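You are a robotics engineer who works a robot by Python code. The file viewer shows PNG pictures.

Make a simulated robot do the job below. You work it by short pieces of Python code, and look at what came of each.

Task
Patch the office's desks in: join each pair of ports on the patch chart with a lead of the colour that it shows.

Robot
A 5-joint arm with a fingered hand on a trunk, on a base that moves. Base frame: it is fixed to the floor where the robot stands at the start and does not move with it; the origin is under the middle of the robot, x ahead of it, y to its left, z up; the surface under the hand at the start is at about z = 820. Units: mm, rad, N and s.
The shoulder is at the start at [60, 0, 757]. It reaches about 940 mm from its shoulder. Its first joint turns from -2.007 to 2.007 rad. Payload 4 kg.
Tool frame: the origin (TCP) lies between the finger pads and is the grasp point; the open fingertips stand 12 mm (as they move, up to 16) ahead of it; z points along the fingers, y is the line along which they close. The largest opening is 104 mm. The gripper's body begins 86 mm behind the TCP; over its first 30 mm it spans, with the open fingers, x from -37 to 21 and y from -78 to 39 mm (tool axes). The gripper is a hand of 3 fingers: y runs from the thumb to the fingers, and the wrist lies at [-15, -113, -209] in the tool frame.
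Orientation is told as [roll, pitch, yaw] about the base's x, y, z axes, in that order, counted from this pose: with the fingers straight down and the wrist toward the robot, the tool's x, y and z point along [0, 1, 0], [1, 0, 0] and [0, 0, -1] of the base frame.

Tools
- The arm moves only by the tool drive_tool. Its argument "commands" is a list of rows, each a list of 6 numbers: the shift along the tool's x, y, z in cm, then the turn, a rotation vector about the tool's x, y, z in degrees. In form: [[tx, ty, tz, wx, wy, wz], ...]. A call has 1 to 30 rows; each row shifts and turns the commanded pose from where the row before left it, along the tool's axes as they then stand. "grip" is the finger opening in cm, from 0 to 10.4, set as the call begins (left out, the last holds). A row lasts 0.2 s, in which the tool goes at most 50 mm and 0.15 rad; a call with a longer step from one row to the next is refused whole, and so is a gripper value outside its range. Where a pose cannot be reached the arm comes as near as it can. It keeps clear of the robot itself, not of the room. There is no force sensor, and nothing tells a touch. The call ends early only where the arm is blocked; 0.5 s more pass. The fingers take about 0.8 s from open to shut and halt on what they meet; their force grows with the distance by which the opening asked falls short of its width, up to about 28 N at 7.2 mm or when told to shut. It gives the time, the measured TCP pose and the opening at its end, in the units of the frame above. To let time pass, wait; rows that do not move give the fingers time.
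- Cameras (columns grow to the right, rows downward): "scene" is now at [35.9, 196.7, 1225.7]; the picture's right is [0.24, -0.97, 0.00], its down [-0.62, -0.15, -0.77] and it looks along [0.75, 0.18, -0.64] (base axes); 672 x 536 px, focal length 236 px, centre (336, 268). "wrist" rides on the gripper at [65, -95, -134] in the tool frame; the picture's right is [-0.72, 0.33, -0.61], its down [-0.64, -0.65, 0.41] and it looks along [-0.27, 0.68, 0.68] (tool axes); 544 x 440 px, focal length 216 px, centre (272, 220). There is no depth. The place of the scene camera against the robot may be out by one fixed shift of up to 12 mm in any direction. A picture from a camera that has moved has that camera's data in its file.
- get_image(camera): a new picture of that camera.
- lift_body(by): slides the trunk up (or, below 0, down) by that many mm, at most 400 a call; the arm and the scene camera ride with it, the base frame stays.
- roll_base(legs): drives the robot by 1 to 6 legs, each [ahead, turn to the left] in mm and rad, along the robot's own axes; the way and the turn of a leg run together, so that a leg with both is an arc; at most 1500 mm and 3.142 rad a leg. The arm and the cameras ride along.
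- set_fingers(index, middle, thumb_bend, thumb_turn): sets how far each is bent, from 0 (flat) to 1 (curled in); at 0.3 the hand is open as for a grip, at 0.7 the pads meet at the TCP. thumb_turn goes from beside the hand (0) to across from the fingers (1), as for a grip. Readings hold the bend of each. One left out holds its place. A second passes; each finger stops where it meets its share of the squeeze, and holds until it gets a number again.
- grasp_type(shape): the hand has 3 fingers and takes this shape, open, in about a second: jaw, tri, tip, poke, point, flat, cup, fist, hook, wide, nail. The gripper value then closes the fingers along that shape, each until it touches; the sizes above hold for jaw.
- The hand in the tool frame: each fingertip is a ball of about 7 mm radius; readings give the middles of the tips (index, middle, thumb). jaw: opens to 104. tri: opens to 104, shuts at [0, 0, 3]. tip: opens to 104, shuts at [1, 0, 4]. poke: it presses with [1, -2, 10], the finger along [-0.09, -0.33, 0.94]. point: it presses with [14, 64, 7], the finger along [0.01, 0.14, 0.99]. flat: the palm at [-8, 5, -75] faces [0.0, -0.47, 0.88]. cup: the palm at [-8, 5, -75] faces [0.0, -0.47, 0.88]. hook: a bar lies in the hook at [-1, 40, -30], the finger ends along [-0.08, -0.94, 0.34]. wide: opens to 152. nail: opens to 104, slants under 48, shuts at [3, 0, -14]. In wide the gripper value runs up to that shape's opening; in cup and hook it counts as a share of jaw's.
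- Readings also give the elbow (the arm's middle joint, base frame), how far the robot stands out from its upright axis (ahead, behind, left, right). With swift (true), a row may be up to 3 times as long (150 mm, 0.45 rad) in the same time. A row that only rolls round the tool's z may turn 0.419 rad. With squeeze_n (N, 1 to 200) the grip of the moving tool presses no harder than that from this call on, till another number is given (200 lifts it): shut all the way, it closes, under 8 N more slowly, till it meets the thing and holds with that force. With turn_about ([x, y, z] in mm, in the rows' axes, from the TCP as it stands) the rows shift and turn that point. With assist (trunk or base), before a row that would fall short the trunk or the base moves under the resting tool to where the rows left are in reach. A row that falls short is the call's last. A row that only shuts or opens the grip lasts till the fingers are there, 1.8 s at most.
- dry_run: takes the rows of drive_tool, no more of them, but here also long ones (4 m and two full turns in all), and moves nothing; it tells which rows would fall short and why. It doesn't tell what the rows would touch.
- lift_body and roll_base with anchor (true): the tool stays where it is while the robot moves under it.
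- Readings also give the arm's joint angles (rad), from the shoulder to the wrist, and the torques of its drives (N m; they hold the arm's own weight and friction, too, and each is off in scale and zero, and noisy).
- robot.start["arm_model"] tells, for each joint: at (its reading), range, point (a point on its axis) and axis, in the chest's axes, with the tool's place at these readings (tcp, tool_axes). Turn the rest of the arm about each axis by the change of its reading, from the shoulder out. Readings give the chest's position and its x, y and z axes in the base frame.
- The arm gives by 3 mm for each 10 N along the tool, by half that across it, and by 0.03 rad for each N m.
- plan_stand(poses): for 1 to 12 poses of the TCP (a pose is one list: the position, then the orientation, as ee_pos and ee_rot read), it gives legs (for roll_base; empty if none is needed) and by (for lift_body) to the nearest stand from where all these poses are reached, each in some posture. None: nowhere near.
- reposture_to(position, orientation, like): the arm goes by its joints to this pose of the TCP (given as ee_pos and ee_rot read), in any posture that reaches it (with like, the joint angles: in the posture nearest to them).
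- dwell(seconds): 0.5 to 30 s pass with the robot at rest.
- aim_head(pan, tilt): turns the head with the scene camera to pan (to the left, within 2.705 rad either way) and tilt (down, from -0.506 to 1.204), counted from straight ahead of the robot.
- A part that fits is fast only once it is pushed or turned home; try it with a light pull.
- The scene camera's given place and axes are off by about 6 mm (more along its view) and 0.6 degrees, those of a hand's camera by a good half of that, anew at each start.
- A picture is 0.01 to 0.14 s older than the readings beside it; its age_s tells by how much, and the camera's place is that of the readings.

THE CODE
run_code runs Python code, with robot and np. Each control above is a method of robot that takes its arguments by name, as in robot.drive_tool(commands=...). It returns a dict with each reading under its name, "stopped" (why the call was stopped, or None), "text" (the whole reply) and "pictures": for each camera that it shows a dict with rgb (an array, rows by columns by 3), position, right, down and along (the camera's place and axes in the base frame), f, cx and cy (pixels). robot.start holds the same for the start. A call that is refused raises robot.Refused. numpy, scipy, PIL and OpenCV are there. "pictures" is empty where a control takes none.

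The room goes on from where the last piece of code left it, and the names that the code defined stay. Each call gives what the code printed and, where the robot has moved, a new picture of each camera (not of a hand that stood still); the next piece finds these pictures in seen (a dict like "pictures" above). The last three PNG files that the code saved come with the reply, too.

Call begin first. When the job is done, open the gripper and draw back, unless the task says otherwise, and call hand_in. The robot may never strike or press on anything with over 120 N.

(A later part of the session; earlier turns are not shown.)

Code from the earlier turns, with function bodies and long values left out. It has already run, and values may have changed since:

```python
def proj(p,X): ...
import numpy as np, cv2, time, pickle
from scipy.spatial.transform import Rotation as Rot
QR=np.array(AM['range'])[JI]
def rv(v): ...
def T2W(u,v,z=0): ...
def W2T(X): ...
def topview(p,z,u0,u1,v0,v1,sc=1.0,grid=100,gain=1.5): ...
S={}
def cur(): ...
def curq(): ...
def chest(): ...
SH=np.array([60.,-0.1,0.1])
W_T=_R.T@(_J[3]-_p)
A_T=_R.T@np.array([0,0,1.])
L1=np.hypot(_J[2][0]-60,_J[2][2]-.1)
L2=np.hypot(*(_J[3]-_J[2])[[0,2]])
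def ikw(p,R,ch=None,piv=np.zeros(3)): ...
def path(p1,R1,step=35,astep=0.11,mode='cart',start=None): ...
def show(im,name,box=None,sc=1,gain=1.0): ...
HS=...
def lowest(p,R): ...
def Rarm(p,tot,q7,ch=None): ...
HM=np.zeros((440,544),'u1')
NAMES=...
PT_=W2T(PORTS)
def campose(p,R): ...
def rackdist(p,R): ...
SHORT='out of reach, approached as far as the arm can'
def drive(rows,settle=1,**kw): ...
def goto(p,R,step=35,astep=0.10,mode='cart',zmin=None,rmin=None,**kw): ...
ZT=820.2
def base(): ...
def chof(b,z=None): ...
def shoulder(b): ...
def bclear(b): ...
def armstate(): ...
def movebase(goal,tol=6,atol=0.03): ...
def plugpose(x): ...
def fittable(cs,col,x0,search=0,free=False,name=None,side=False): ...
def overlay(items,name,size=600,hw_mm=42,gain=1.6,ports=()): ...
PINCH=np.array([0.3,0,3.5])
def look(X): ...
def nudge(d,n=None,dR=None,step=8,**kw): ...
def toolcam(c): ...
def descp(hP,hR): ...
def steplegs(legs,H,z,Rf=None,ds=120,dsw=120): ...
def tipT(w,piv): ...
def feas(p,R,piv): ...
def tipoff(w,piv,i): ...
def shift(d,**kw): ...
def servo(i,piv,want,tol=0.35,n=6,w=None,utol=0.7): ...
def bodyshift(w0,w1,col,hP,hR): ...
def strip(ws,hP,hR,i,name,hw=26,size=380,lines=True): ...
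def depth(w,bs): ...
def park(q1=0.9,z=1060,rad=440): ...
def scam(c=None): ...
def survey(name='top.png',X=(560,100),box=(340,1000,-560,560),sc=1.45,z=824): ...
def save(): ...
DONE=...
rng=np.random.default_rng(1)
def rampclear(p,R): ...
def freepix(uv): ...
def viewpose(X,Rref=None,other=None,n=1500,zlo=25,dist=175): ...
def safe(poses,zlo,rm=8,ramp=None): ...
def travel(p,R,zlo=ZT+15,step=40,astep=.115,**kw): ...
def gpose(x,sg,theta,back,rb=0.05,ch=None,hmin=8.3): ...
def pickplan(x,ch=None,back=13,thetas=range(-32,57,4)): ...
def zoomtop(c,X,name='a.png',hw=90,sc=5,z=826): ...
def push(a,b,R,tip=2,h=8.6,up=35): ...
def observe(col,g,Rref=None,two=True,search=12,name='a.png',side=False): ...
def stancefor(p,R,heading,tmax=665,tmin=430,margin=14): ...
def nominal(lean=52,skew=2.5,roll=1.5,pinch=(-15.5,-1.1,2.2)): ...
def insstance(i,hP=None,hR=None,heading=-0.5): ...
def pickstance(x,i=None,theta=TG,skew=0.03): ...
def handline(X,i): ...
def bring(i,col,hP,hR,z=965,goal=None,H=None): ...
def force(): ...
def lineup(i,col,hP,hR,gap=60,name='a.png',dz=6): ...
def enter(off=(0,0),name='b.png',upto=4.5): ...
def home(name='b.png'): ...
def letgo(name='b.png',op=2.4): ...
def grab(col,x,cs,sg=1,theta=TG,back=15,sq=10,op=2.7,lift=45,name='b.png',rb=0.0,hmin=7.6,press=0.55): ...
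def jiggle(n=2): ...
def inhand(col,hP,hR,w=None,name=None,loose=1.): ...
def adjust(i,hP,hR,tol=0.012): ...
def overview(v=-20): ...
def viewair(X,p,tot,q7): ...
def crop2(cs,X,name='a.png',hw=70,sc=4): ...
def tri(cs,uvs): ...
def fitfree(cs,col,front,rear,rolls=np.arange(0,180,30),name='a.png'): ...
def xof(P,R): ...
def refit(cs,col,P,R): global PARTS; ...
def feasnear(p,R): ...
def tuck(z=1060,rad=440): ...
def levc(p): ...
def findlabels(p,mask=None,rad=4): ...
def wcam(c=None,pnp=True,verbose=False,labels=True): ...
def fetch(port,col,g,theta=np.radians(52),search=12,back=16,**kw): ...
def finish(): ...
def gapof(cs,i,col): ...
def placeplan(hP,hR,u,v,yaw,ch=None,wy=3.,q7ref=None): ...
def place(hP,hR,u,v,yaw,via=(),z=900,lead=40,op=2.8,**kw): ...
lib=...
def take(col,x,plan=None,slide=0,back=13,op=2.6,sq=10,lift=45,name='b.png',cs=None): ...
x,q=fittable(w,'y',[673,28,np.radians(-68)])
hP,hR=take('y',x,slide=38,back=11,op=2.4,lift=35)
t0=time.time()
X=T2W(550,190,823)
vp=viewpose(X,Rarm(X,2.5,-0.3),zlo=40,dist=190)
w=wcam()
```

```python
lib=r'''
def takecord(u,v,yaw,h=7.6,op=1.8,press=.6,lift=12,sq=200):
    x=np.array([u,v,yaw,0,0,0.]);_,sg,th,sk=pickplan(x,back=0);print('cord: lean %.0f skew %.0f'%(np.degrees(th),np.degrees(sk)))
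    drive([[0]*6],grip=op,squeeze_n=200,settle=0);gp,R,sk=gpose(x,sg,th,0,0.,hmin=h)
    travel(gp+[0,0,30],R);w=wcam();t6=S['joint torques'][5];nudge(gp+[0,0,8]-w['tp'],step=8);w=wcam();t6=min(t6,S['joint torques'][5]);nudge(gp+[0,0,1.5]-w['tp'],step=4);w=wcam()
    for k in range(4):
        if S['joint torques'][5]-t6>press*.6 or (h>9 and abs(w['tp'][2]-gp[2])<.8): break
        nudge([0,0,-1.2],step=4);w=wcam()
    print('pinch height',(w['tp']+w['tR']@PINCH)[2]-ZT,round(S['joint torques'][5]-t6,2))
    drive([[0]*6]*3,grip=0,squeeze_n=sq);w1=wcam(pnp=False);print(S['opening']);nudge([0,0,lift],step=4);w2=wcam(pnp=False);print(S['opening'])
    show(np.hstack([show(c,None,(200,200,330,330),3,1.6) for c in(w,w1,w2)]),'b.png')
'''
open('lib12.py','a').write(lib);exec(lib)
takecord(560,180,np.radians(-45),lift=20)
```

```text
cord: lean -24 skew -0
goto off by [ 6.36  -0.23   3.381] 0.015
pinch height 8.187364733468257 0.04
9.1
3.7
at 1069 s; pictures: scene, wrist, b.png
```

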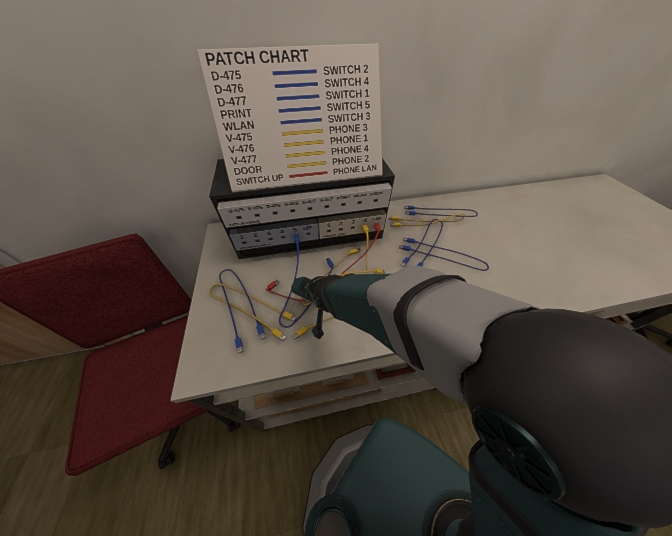

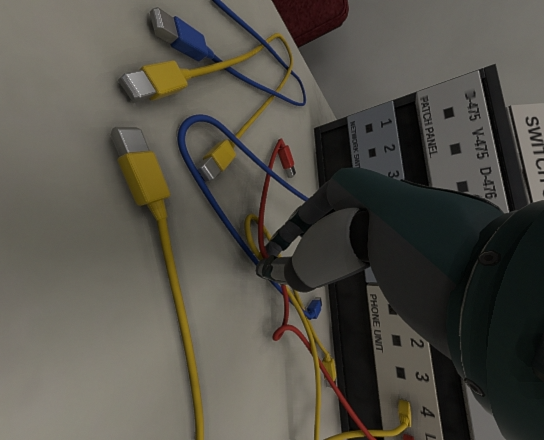

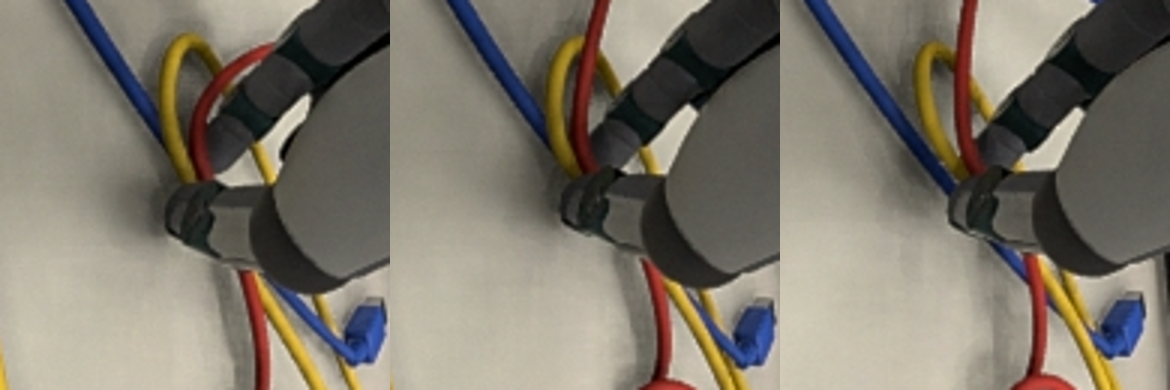

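```python
nudge([0,0,-12],step=4);drive([[0]*6]*2,grip=2.4);nudge([0,0,40],step=8);nudge([0,0,90],step=20)
del DONE['SUP']
w=wcam(verbose=True)
park(0.9);c=survey()
```

```text
pnp 9 13 [ 0.139 -0.074  0.726] [-0.041 -0.59  -0.749] rms 0.2671719506820837
at 1083 s; pictures: scene, wrist, top.png
```

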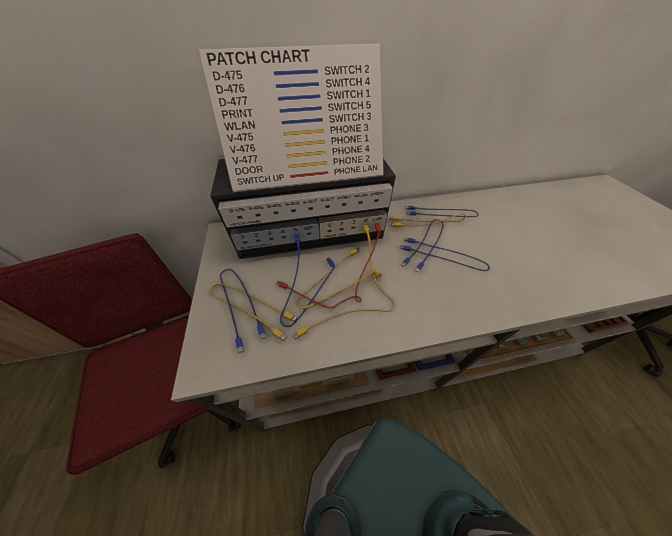

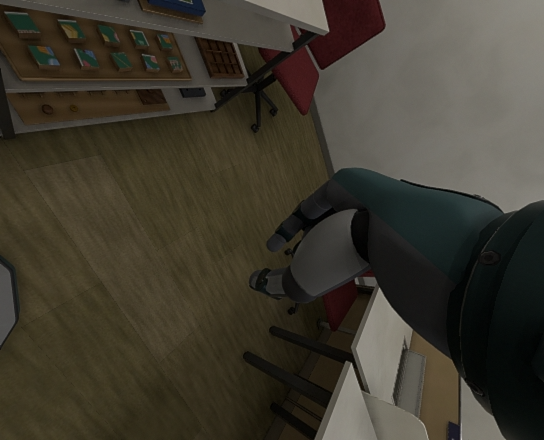

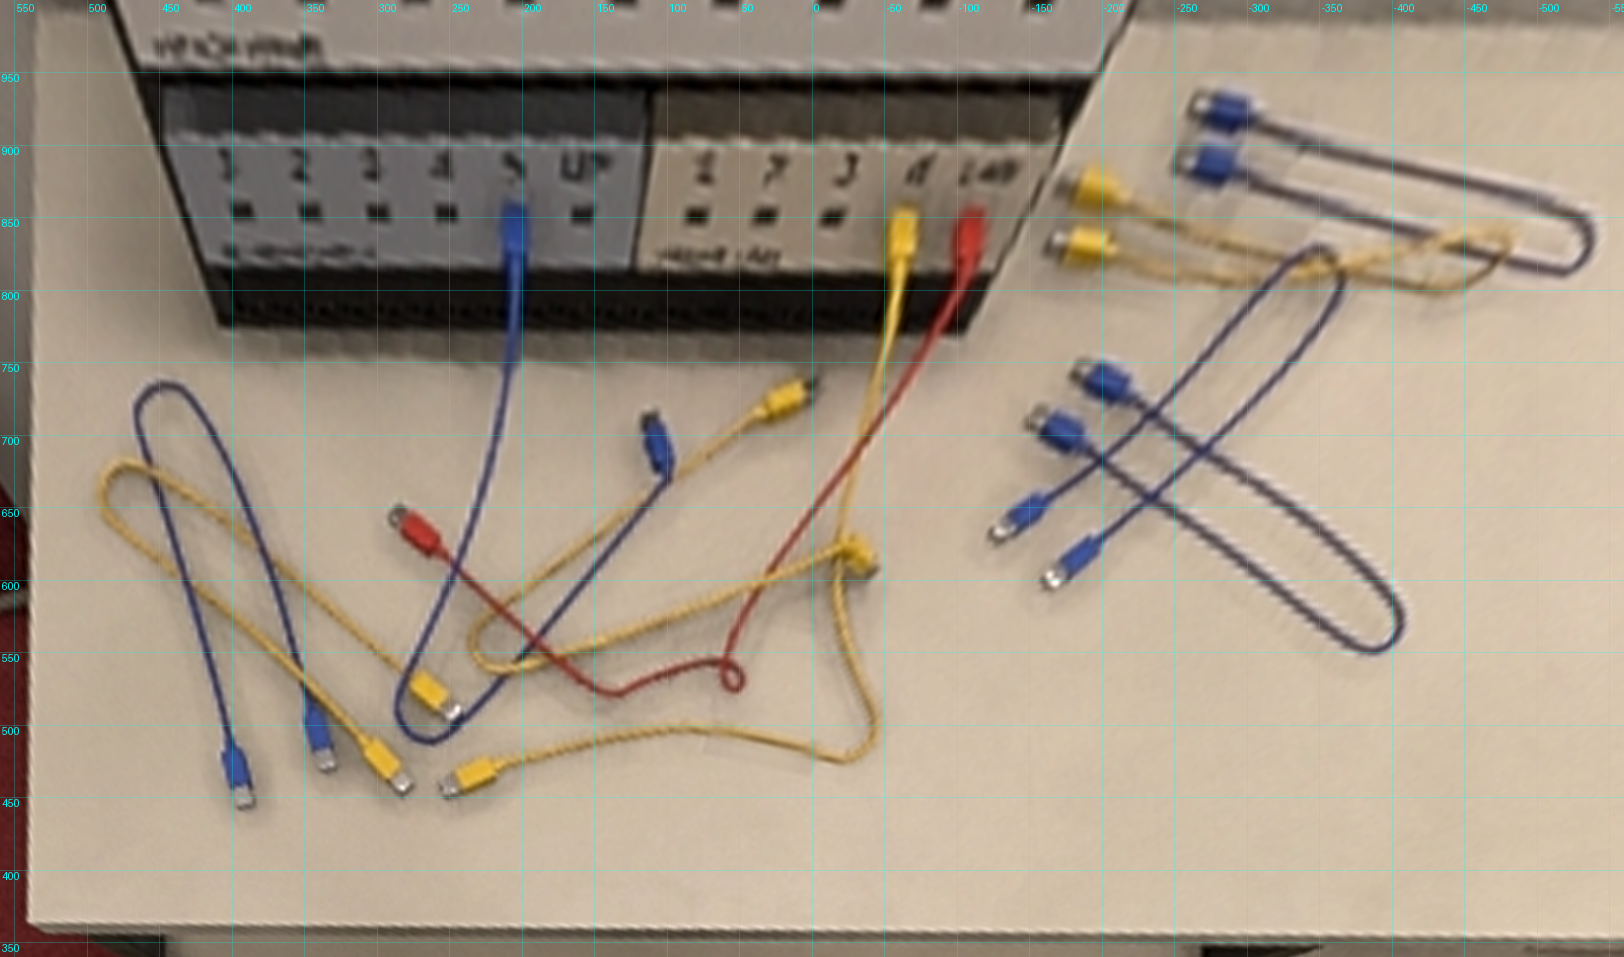

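```python
lib=r'''
def zoneh(X):
    h=np.full(len(X),ZT+14.)
    for n in DONE:
        P=PT_[NAMES.index(n)];prof=np.interp(X[:,0],[420,520,620,700],[14,45,88,112] if P[2]<950 else [50,140,190,210])
        k=np.clip((np.interp(X[:,0],[500,720],[230,90])-np.abs(X[:,1]-P[1]))/50,0,1);h=np.maximum(h,ZT+14+(prof-14)*k)
    h[X[:,0]<290]=600
    return h
def zoneclear(p,R):
    X=W2T(p+HS[:,:3]@R.T);Xf=X+np.c_[HS[:,3],0*HS[:,:2]];return (X[:,2]-HS[:,3]-zoneh(Xf)).min()
def raised(p,R,z=None):
    "the same attitude straight above, clear of the cords"
    q=ikw(p,R)[0];tot,q7=q[1:4].sum(),q[4];a=p+[0,0,max(0,-zoneclear(p,R)+1)]
    if z is not None: a[2]=max(a[2],z)
    return a,Rarm(a,tot,q7)
def travel(p,R,step=40,astep=.115,**kw):
    p=np.asarray(p,float);p0,R0_=cur();rm=min(8,rackdist(p0,R0_)[0]-1,rackdist(p,R)[0]-1);R=ikw(p,R)[2]
    if np.linalg.norm((p-p0)[:2])<25 and Rot.from_matrix(R0_.T@R).magnitude()<.15: return goto(p,R,min(step,25),astep,**kw)
    for up,back in((0,0),(30,0),(70,0),(70,50),(120,0),(120,60),(190,60),(250,120)):
        for mode in('cart','joint'):
            try:
                A=raised(p0,R0_);B=raised(p,R);zz=min(A[0][2],B[0][2])+up;wps=[(*A,'cart')]
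                if up:
                    for k,(a,Ra) in enumerate((A,B)):
                        q=ikw(a,Ra)[0];e=a[:2]-T2W(*shoulder(base()),0)[:2];a=np.r_[a[:2]-e/np.linalg.norm(e)*back,max(zz,a[2])];wps.append((a,Rarm(a,q[1:4].sum(),q[4]),mode if k else 'cart'))
                wps+=[(*B,'cart' if up else mode),(p,R,'cart')];st=(p0,R0_);ok=True
                for k,(a,Ra,m) in enumerate(wps):
                    ps=path(a,Ra,step,astep,m,start=st)[1];st=ps[-1]
                    if any(rackdist(*x)[0]<rm for x in ps) or (0<k<len(wps)-1 and any(zoneclear(*x)<-3 for x in ps)): ok=False;break
                if not ok: continue
            except ValueError: continue
            for k,(a,Ra,m) in enumerate(wps):
                last=k==len(wps)-1
                if last or np.linalg.norm(a-cur()[0])>5 or Rot.from_matrix(Ra.T@cur()[1]).magnitude()>.03: goto(a,Ra,25 if k==0 or last else step,astep,m,settle=1,**kw);kw={}
            return
    raise ValueError('no safe way')
def viewpose(X,Rref=None,other=None,n=1500,zlo=25,dist=175):
    q0=curq() if Rref is None else ikw(X+[0,0,40],Rref)[0];t0=q0[1:4].sum();best=None
    for k in range(n):
        p=X+[rng.uniform(-110,110),rng.uniform(-110,110),rng.uniform(25,170)];tot=np.clip(t0+rng.normal()*.3,1.6,3.3);q7=np.clip(q0[4]+rng.normal()*.6,-2,2)
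        R=Rarm(p,tot,q7);c=campose(p,R);d=X-c['position'];D=np.linalg.norm(d)
        if d@c['along']<60 or not freepix(proj(c,X)): continue
        cost=abs(tot-t0)+.5*abs(q7-q0[4])+abs(D-dist)/60+max(0,.55+d[2]/D)*4
        if other is not None: cost+=max(0,.65-np.arccos(np.clip(other@d/D,-1,1)))*8
        if best and cost>best[0]: continue
        if lowest(p,R)[0]<ZT+zlo or rackdist(p,R)[0]<15 or zoneclear(p,R)<0 or not ikw(p,R)[1]: continue
        best=(cost,p,R,d/D)
    if best is None: raise ValueError('no view')
    return best[1:]
def tuck(z=1075,rad=440):
    p,R=cur();c,C=chest();sh=c+C@SH;e=p[:2]-sh[:2];e/=np.linalg.norm(e);a=np.r_[sh[:2]+e*rad,z];Ra=Rarm(a,2.6,np.clip(armstate()[1],-1.3,1.3));a,Ra=raised(a,Ra)
    if np.linalg.norm(a-p)>25 or Rot.from_matrix(R.T@Ra).magnitude()>.2: travel(a,Ra,step=42,astep=.125)
def park(q1=0.9,z=1075,rad=440):
    tuck();c,C=chest();p=c+C@np.array([60+rad*np.cos(-q1),rad*np.sin(-q1),0]);p[2]=max(z,cur()[0][2]);goto(p,Rarm(p,2.6,armstate()[1]),mode='joint',step=42,astep=.125,zmin=950)
def peek(u,v,hw=110,sc=4,z=824,name='a.png',q7=0.,dist=240):
    X=T2W(u,v,824);best=None
    for k in range(2500):
        p=X+[rng.uniform(-60,220),rng.uniform(-150,200),rng.uniform(30,220)];R=Rarm(p,rng.uniform(2.0,3.3),rng.uniform(-1.5,1.5));c=campose(p,R)
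        if (X-c['position'])@c['along']<100: continue
        g=X+T2W(*np.array([[a,b] for a in(-1,-.5,0,.5,1) for b in(-1,-.5,0,.5,1)]).T*hw*.85,0);uv=proj(c,g);ins=(uv[:,0]>0)&(uv[:,0]<544)&(uv[:,1]>0)&(uv[:,1]<440)&((g-c['position'])@c['along']>20)
        ins[ins]=HM[uv[ins,1].astype(int),uv[ins,0].astype(int)]==0;d=X-c['position'];D=np.linalg.norm(d);cost=(1-ins.mean())*5+D/250+(1+d[2]/D)*3+(not ins[12])*2
        if best and cost>best[0]: continue
        if rackdist(p,R)[0]<15 or zoneclear(p,R)<0 or lowest(p,R)[0]<ZT+20 or not ikw(p,R)[1]: continue
        best=(cost,p,R)
    travel(*best[1:]);w=wcam();topview(w,z,u-hw,u+hw,v-hw,v+hw,sc,20,1.5).save(name);return w
'''
open('lib13.py','w').write(lib);exec(lib)
w=peek(580,160,hw=140,sc=3.4)
```

```text
at 1089 s; pictures: scene, wrist, a.png
```

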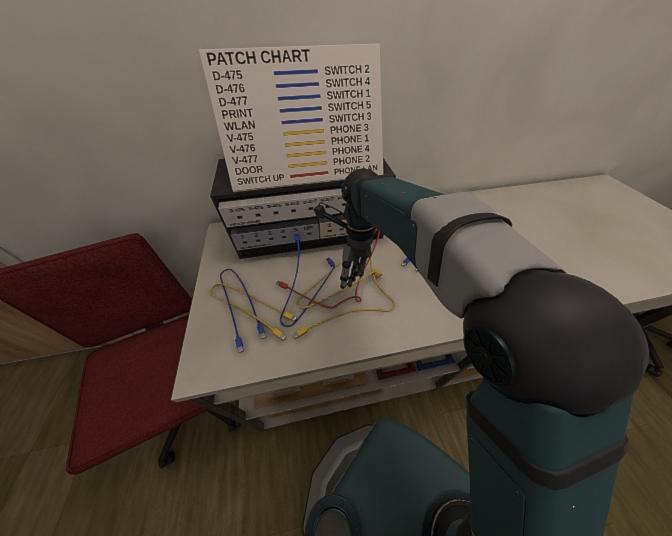

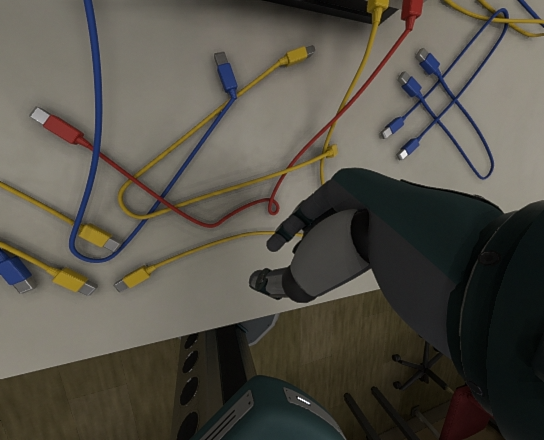

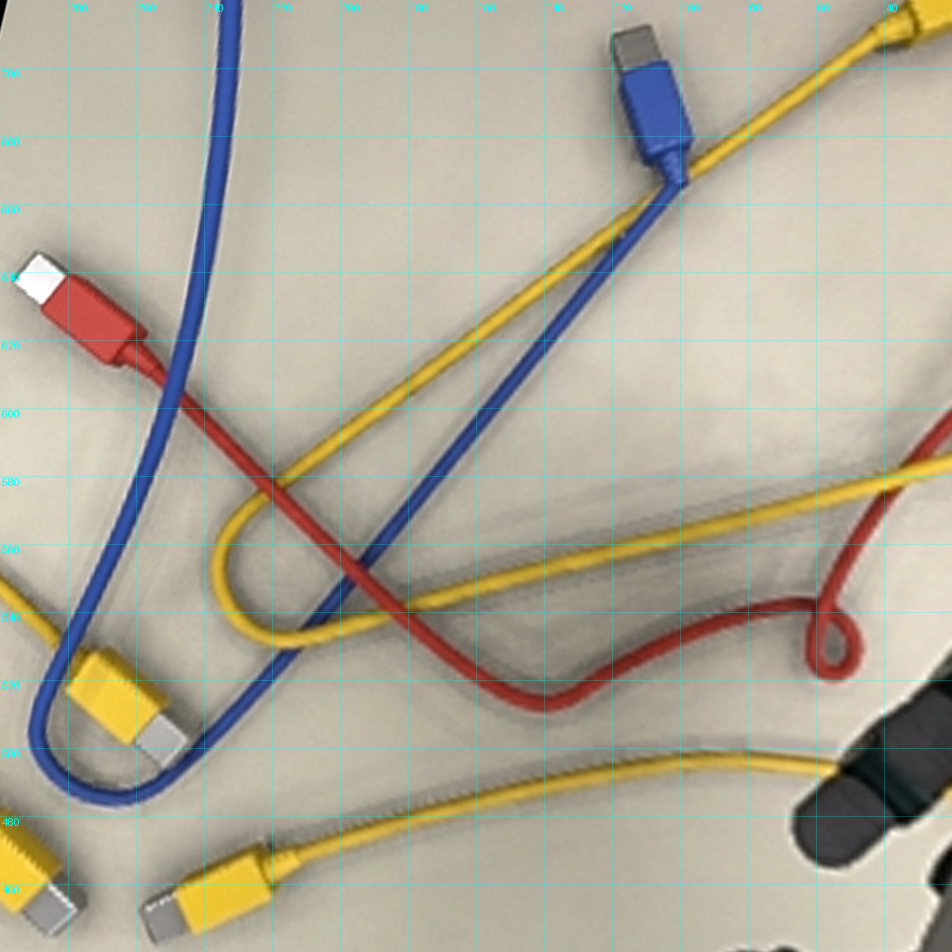

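```python
lib=r'''
def haul(pts,step=18):
    tot,q7=armstate()
    for a in pts:
        P=T2W(*a);goto(P,Rarm(P,tot,q7),step=step,settle=0,rmin=5)
    drive([])
def drop(op=2.4,h=14):
    w=wcam();nudge([0,0,ZT+h-w['tp'][2]],step=10);drive([[0]*6]*2,grip=op,squeeze_n=200);nudge([0,0,45],step=12)
'''
open('lib13.py','a').write(lib);exec(lib)
takecord(520,116,np.radians(113),op=2.0,lift=20)
haul([(480,70,880),(400,-60,890)])
w=wcam();look(T2W(520,100,820))
```

```text
cord: lean -8 skew -3
pinch height 9.235557916354537 0.48
0.0
0.0
at 1105 s; pictures: scene, wrist, b.png
```

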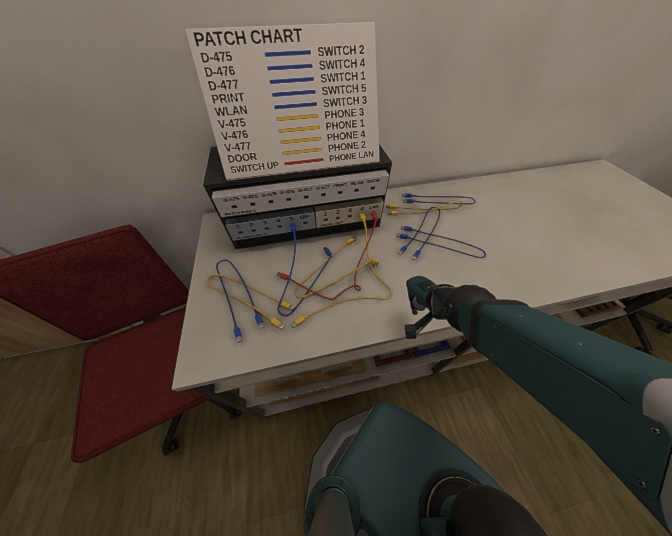

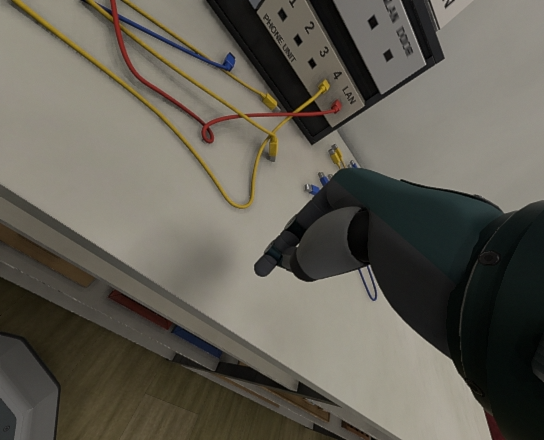

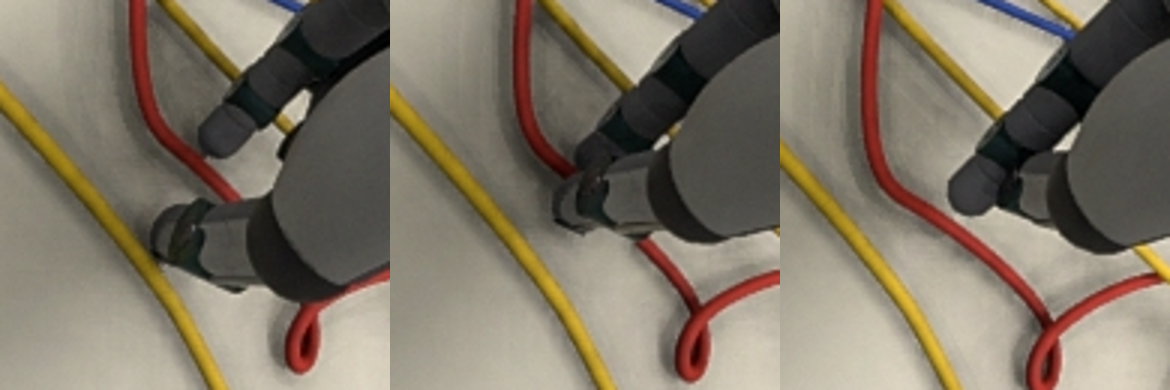

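```python
drive([[0]*6],grip=2.0,squeeze_n=200)
takecord(530,170,np.radians(50),op=1.8,lift=20,sq=8,press=1.0)
```

```text
cord: lean 56 skew 6
pinch height 10.421861596089116 0.64
0.0
0.0
at 1115 s; pictures: scene, wrist, b.png
```

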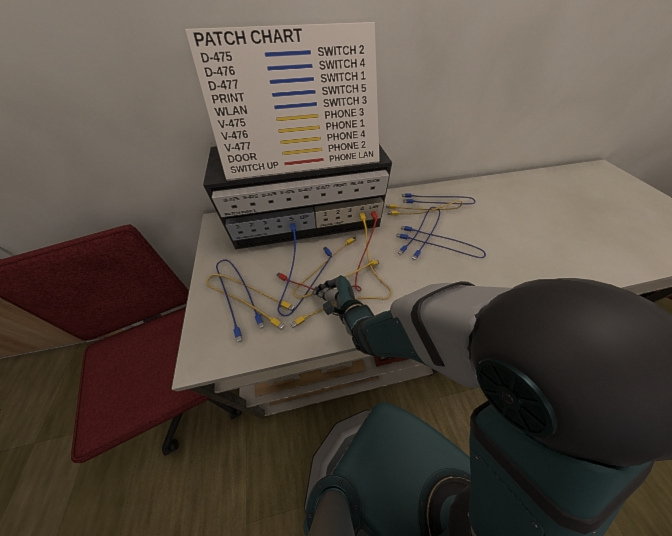

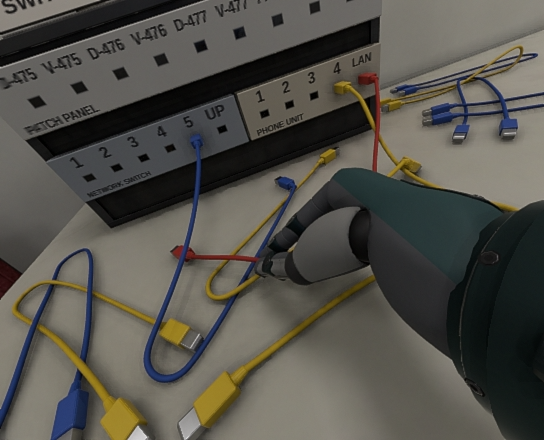

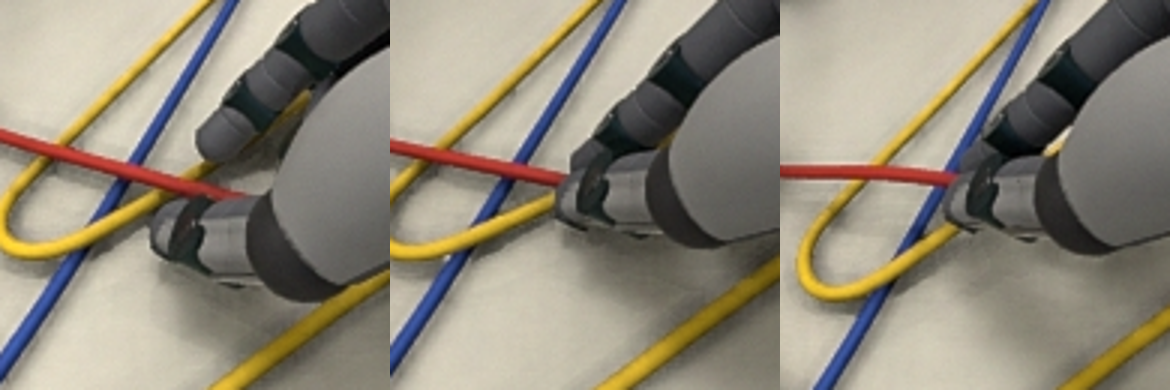

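```python
haul([(505,140,860),(470,90,875)],step=12);look(T2W(540,150,820))
```

```text
Traceback (most recent call last):
  File "code84", line 2, in <module>
    haul([(505,140,860),(470,90,875)],step=12);look(T2W(540,150,820))
    ~~~~^^^^^^^^^^^^^^^^^^^^^^^^^^^^^^^^^^^^^^
ValueError: target out of reach [-0.983  0.151  2.669 -0.791  1.185]
at 1117 s; pictures: scene, wrist
```

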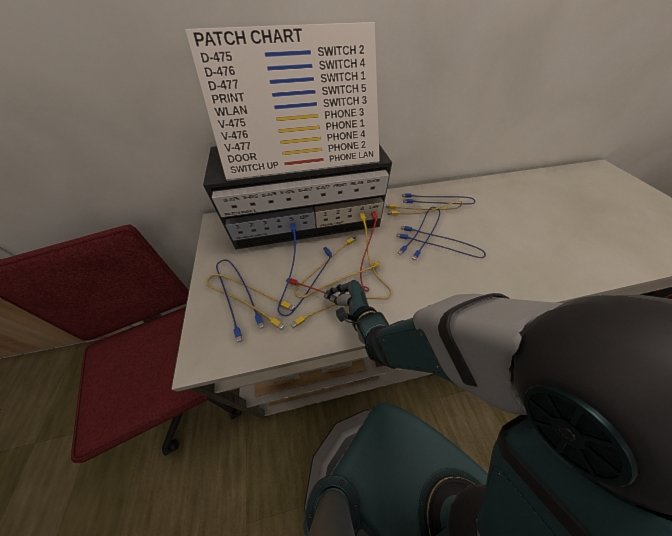

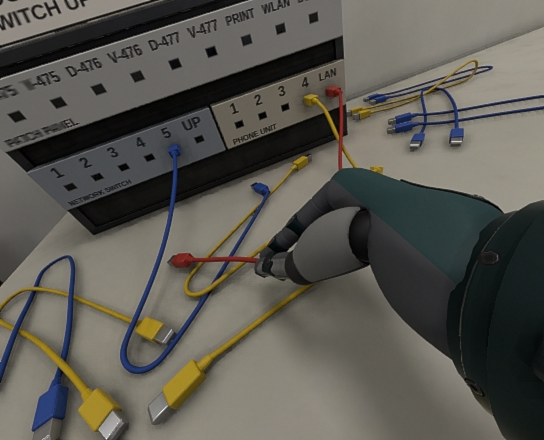

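```python
for a,tot,q7 in(((495,125,920),2.45,0.9),((440,0,925),2.8,0.5),((410,-90,900),2.8,0.3),((410,-110,845),2.8,0.3)):
    P=T2W(*a);goto(P,Rarm(P,tot,q7),step=16,settle=0)
drive([[0]*6]*2,grip=2.4,squeeze_n=200);nudge([0,0,45],step=12)
park(0.9);c=survey()
```

```text
goto off by [ 1.669 -2.663 -8.   ] 0.004
at 1133 s; pictures: scene, wrist, top.png
```

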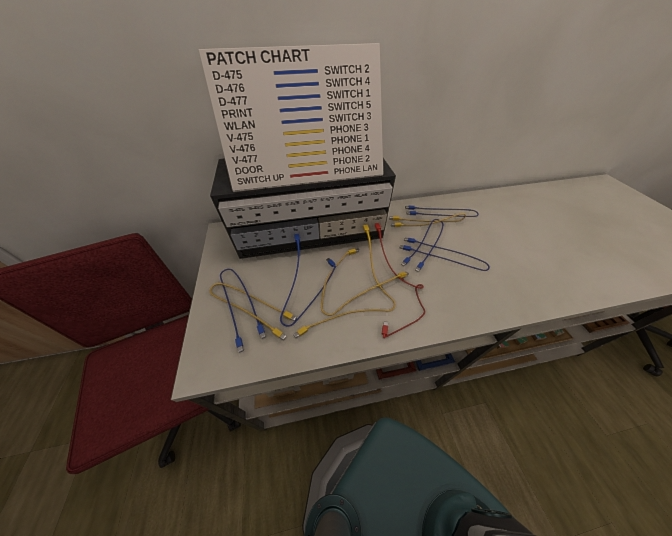

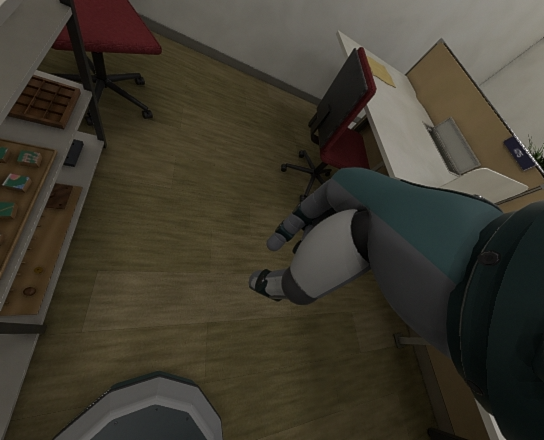

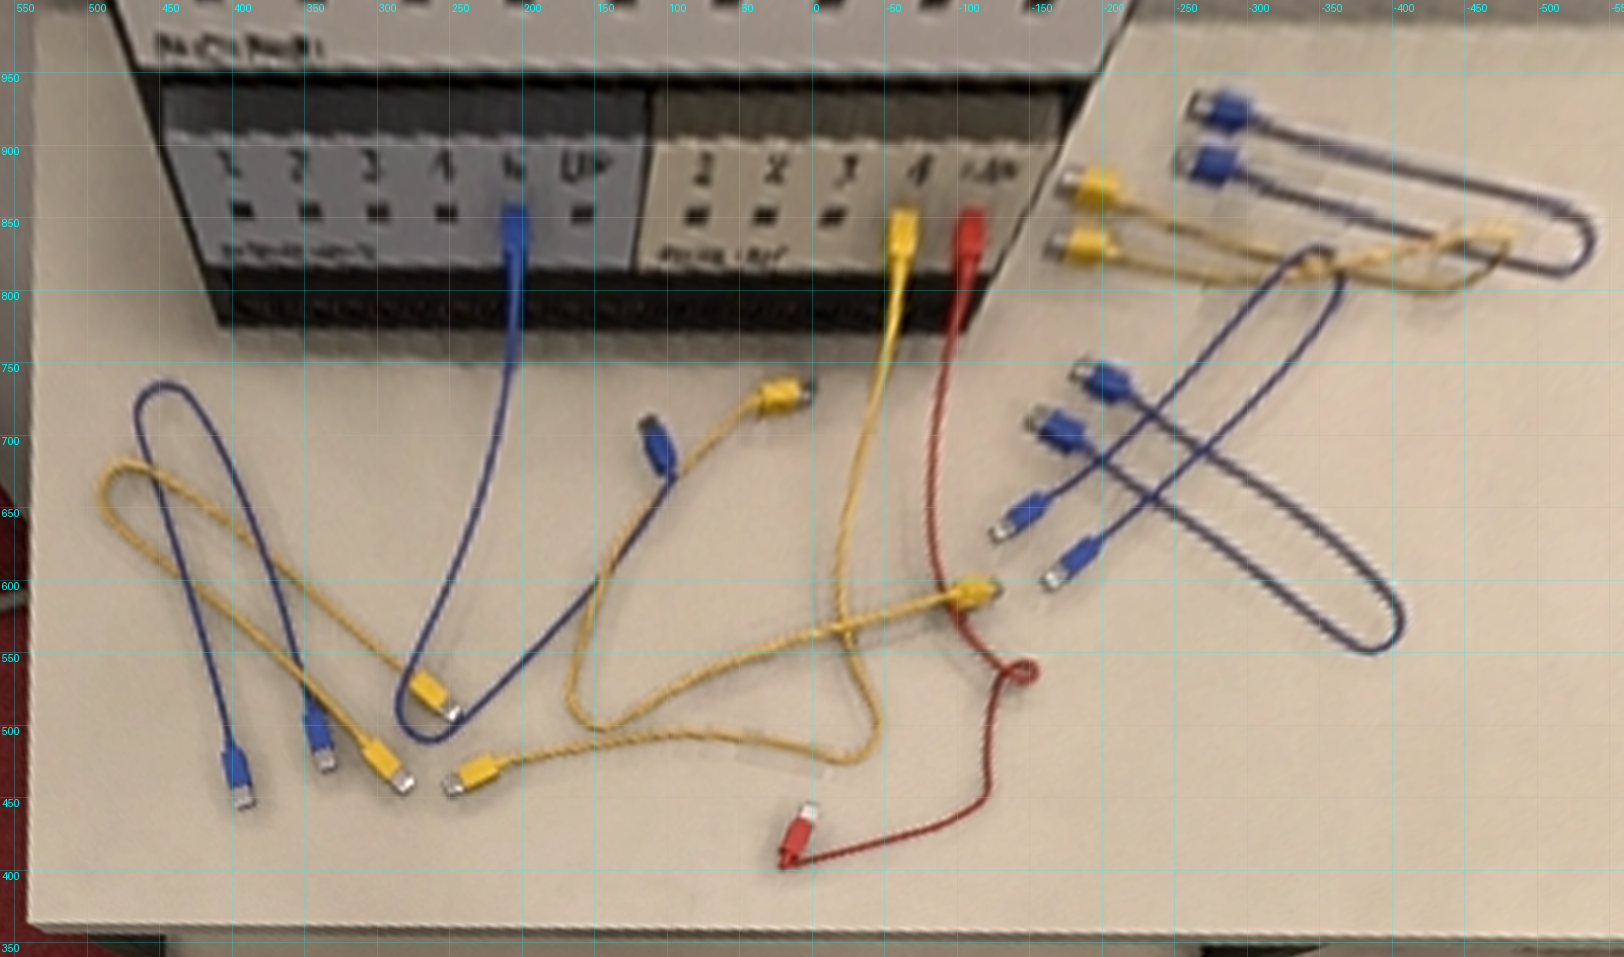

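View /workdir/runs/start0/top.png

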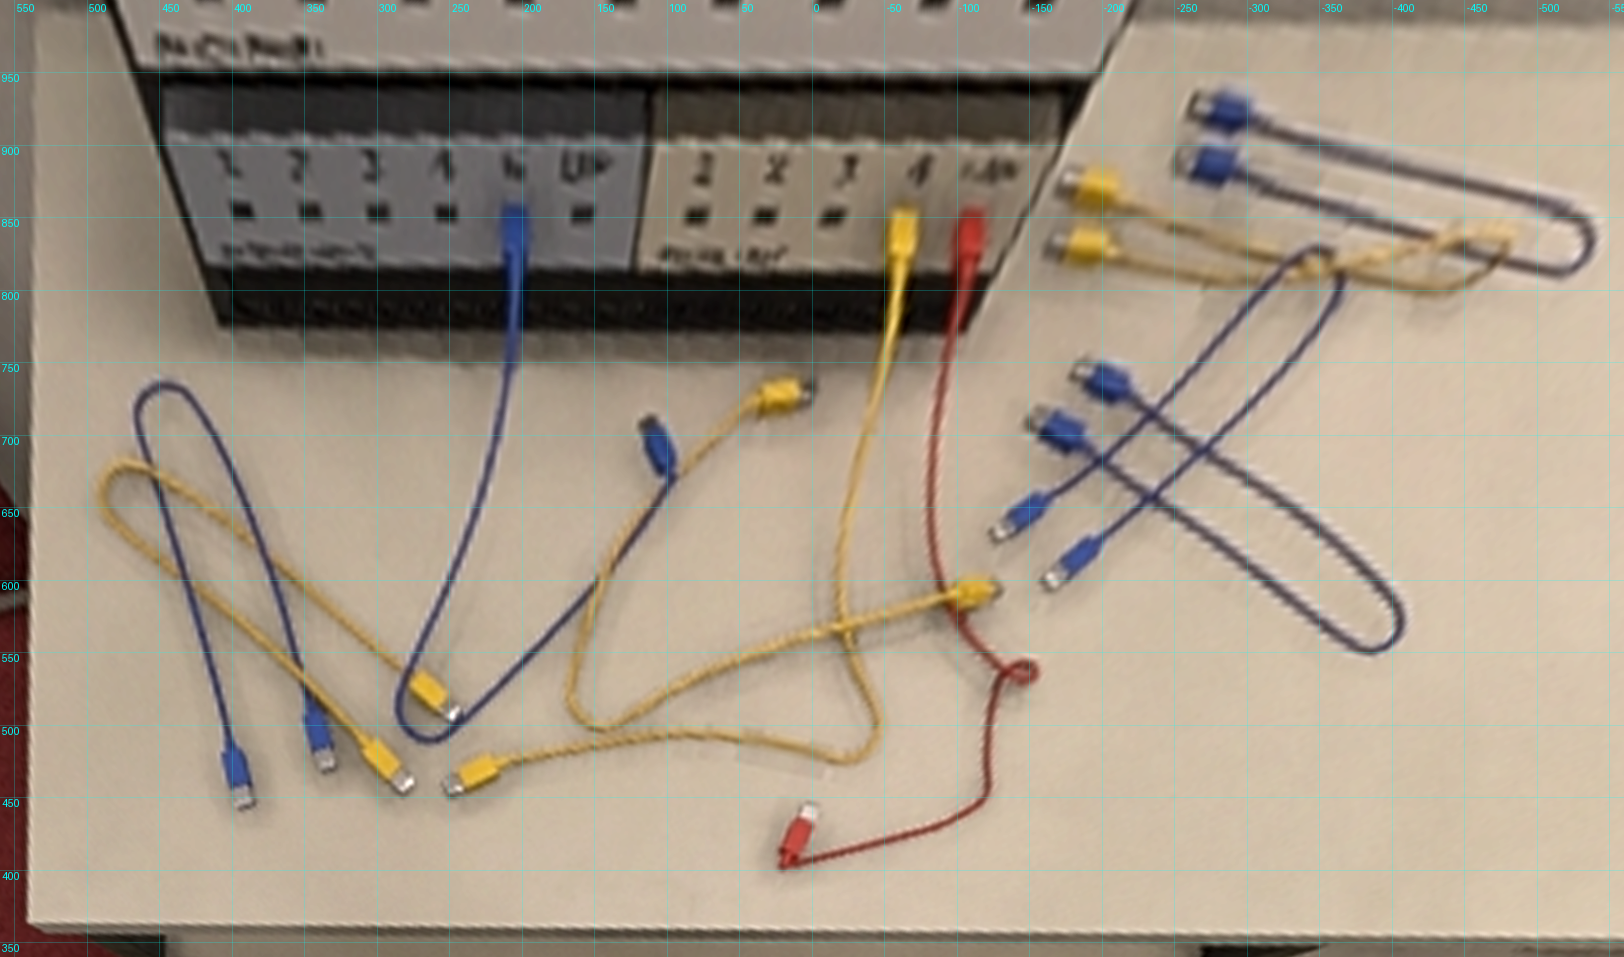

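```python
import os,inspect
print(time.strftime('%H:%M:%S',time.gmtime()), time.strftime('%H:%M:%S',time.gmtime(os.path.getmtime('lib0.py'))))
print(robot.start['text'][:1800]); print({k:v for k,v in S.items() if k!='text'}); print(L1,L2,QR,A_T,W_T)
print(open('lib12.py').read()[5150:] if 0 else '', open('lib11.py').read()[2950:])
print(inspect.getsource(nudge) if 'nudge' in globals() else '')
```

```text
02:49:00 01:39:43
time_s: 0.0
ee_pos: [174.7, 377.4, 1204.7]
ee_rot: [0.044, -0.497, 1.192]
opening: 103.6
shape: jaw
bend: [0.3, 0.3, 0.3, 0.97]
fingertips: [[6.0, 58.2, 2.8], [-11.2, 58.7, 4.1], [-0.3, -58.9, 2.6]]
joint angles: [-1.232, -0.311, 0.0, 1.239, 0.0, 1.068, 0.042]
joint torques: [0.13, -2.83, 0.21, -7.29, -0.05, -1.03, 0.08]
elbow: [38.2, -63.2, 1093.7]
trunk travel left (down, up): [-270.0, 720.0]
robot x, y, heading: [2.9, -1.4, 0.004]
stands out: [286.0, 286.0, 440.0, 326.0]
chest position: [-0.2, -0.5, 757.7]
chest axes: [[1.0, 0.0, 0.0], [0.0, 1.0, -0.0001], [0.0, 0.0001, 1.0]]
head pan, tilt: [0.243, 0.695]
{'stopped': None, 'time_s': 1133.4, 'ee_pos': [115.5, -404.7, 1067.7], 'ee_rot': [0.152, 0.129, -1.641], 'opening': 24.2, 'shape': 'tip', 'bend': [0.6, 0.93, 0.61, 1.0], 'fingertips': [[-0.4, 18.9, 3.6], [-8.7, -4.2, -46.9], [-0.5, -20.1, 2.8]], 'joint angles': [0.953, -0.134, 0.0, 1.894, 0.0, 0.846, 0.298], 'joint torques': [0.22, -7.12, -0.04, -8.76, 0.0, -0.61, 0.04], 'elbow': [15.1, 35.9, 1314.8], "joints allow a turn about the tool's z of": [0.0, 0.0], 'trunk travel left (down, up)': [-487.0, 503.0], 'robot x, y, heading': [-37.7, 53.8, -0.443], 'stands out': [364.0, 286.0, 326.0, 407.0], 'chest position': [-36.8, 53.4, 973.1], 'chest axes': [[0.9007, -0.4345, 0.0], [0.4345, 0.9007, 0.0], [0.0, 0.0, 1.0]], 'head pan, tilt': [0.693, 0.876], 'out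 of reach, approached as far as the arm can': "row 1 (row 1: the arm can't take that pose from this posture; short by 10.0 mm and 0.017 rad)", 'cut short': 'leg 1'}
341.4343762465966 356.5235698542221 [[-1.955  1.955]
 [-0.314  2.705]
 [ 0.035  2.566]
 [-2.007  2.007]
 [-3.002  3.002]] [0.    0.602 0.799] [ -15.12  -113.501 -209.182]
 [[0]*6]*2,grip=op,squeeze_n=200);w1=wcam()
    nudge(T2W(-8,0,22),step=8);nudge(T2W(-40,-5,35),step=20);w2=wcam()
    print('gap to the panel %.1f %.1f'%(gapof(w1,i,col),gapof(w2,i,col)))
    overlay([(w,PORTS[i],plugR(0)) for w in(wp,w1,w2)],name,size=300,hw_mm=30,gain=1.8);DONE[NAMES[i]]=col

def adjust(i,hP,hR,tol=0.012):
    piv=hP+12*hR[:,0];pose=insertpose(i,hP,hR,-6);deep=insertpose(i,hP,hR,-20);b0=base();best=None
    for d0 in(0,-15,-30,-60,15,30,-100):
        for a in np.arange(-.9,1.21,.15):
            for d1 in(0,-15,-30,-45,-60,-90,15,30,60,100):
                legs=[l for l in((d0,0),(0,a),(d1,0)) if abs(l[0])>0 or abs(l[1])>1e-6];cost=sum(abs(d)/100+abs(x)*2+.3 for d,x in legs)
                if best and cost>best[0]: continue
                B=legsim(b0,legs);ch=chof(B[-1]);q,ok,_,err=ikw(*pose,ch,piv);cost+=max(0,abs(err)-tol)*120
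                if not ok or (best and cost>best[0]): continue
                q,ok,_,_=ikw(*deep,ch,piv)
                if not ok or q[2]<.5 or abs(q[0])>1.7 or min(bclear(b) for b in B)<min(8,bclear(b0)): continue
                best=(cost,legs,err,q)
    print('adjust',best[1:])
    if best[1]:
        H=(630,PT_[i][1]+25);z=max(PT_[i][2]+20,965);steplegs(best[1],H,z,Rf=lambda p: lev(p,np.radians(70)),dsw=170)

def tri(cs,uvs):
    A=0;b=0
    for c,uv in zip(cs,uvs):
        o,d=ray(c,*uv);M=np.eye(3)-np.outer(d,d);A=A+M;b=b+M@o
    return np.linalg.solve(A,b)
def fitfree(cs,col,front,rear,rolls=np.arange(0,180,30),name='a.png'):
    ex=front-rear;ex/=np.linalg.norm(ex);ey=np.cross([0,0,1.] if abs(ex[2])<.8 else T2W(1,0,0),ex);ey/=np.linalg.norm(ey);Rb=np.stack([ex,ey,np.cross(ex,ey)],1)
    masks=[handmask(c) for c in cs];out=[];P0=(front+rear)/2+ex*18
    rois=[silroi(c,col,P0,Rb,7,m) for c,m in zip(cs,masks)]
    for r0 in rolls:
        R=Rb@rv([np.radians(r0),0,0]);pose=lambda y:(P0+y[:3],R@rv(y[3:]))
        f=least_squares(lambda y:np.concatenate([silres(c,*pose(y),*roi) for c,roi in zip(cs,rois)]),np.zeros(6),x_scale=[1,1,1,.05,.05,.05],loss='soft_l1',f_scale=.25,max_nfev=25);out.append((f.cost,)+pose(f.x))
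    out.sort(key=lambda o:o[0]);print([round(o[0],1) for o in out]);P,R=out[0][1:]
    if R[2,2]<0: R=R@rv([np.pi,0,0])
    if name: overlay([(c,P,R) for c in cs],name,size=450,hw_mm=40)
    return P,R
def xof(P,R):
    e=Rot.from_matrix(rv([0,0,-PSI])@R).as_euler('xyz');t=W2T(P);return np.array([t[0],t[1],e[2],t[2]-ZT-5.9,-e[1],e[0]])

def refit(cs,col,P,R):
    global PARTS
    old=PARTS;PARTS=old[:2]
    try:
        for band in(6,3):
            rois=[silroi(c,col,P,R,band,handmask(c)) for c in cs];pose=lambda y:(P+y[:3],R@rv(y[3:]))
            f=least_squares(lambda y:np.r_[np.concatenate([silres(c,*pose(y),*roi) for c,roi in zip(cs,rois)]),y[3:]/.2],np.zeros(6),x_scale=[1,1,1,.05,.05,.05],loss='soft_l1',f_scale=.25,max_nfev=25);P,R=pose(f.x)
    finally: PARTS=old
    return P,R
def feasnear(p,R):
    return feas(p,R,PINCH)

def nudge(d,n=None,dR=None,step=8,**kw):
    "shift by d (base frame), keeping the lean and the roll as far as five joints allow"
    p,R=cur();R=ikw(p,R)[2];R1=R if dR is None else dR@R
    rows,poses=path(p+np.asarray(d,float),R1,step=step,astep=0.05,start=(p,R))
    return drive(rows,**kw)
at 1133 s; pictures: none, as the robot has not moved
```

```python
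S.pop(SHORT,None);S.pop('cut short',None)
g=np.array([593,-120,np.radians(-85),0,0,0])
for vb in(-480,-560,-640,-700):
    b=np.array([20,vb,0.]);print(vb,bclear(b),pickplan(g,chof(b)))
tuck();movebase(np.array([20,-620,0.]));park(0.9)
c=survey(X=(600,-600),box=(330,1000,-1250,50),sc=1.2)
```

```text
-480 54.0 (np.float64(0.2507644020565202), -1, np.float64(0.4188790204786391), np.float64(0.018460733676086694))
-560 54.0 (np.float64(0.2509646406994517), -1, np.float64(0.5585053606381855), np.float64(-0.005160773449908618))
-640 54.0 (np.float64(0.4041529074055525), -1, np.float64(0.6981317007977318), np.float64(-0.017358817900925416))
-700 54.0 (np.float64(0.3477988402732752), -1, np.float64(0.767944870877505), np.float64(-0.0012998067122125256))
at 1147 s; pictures: scene, wrist, top.png
```

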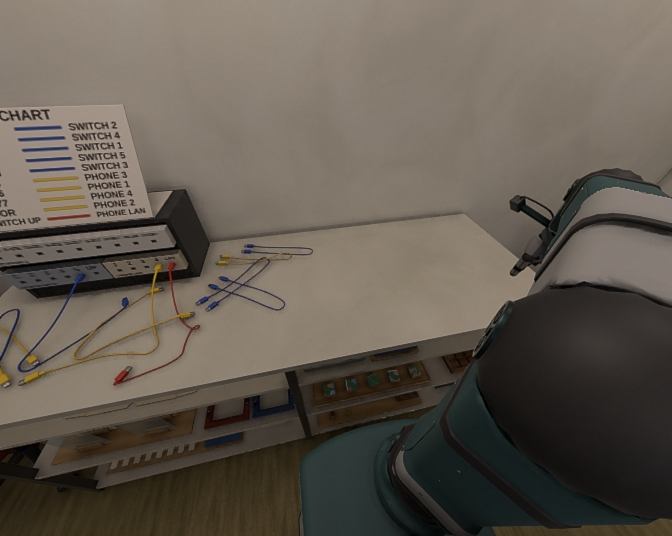

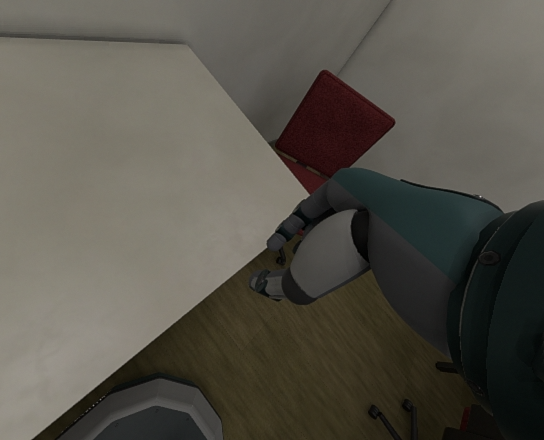

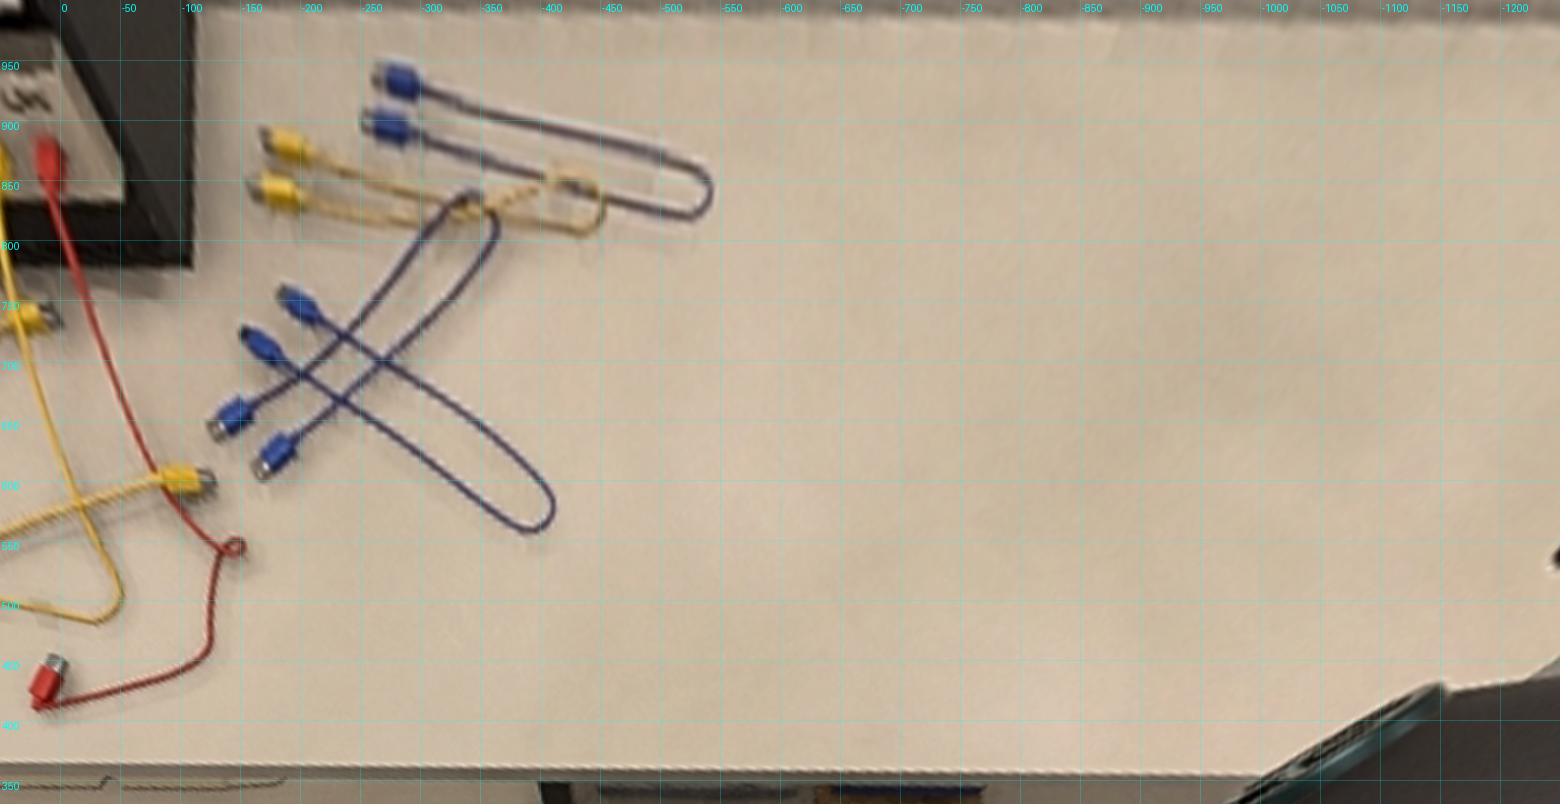

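```python
g=np.array([595,-120,np.radians(-85),0,0,0]);pl=pickplan(g);Rg=gpose(g,pl[1],pl[2],13)[1]
x,cs=observe('y',g,Rref=Rg)
```

```text
plug [ 587.6 -116.3] yaw -70.1 lift 3.1 pitch -19.0 roll -22.5 rms 0.16
at 1159 s; pictures: scene, wrist, a.png
```

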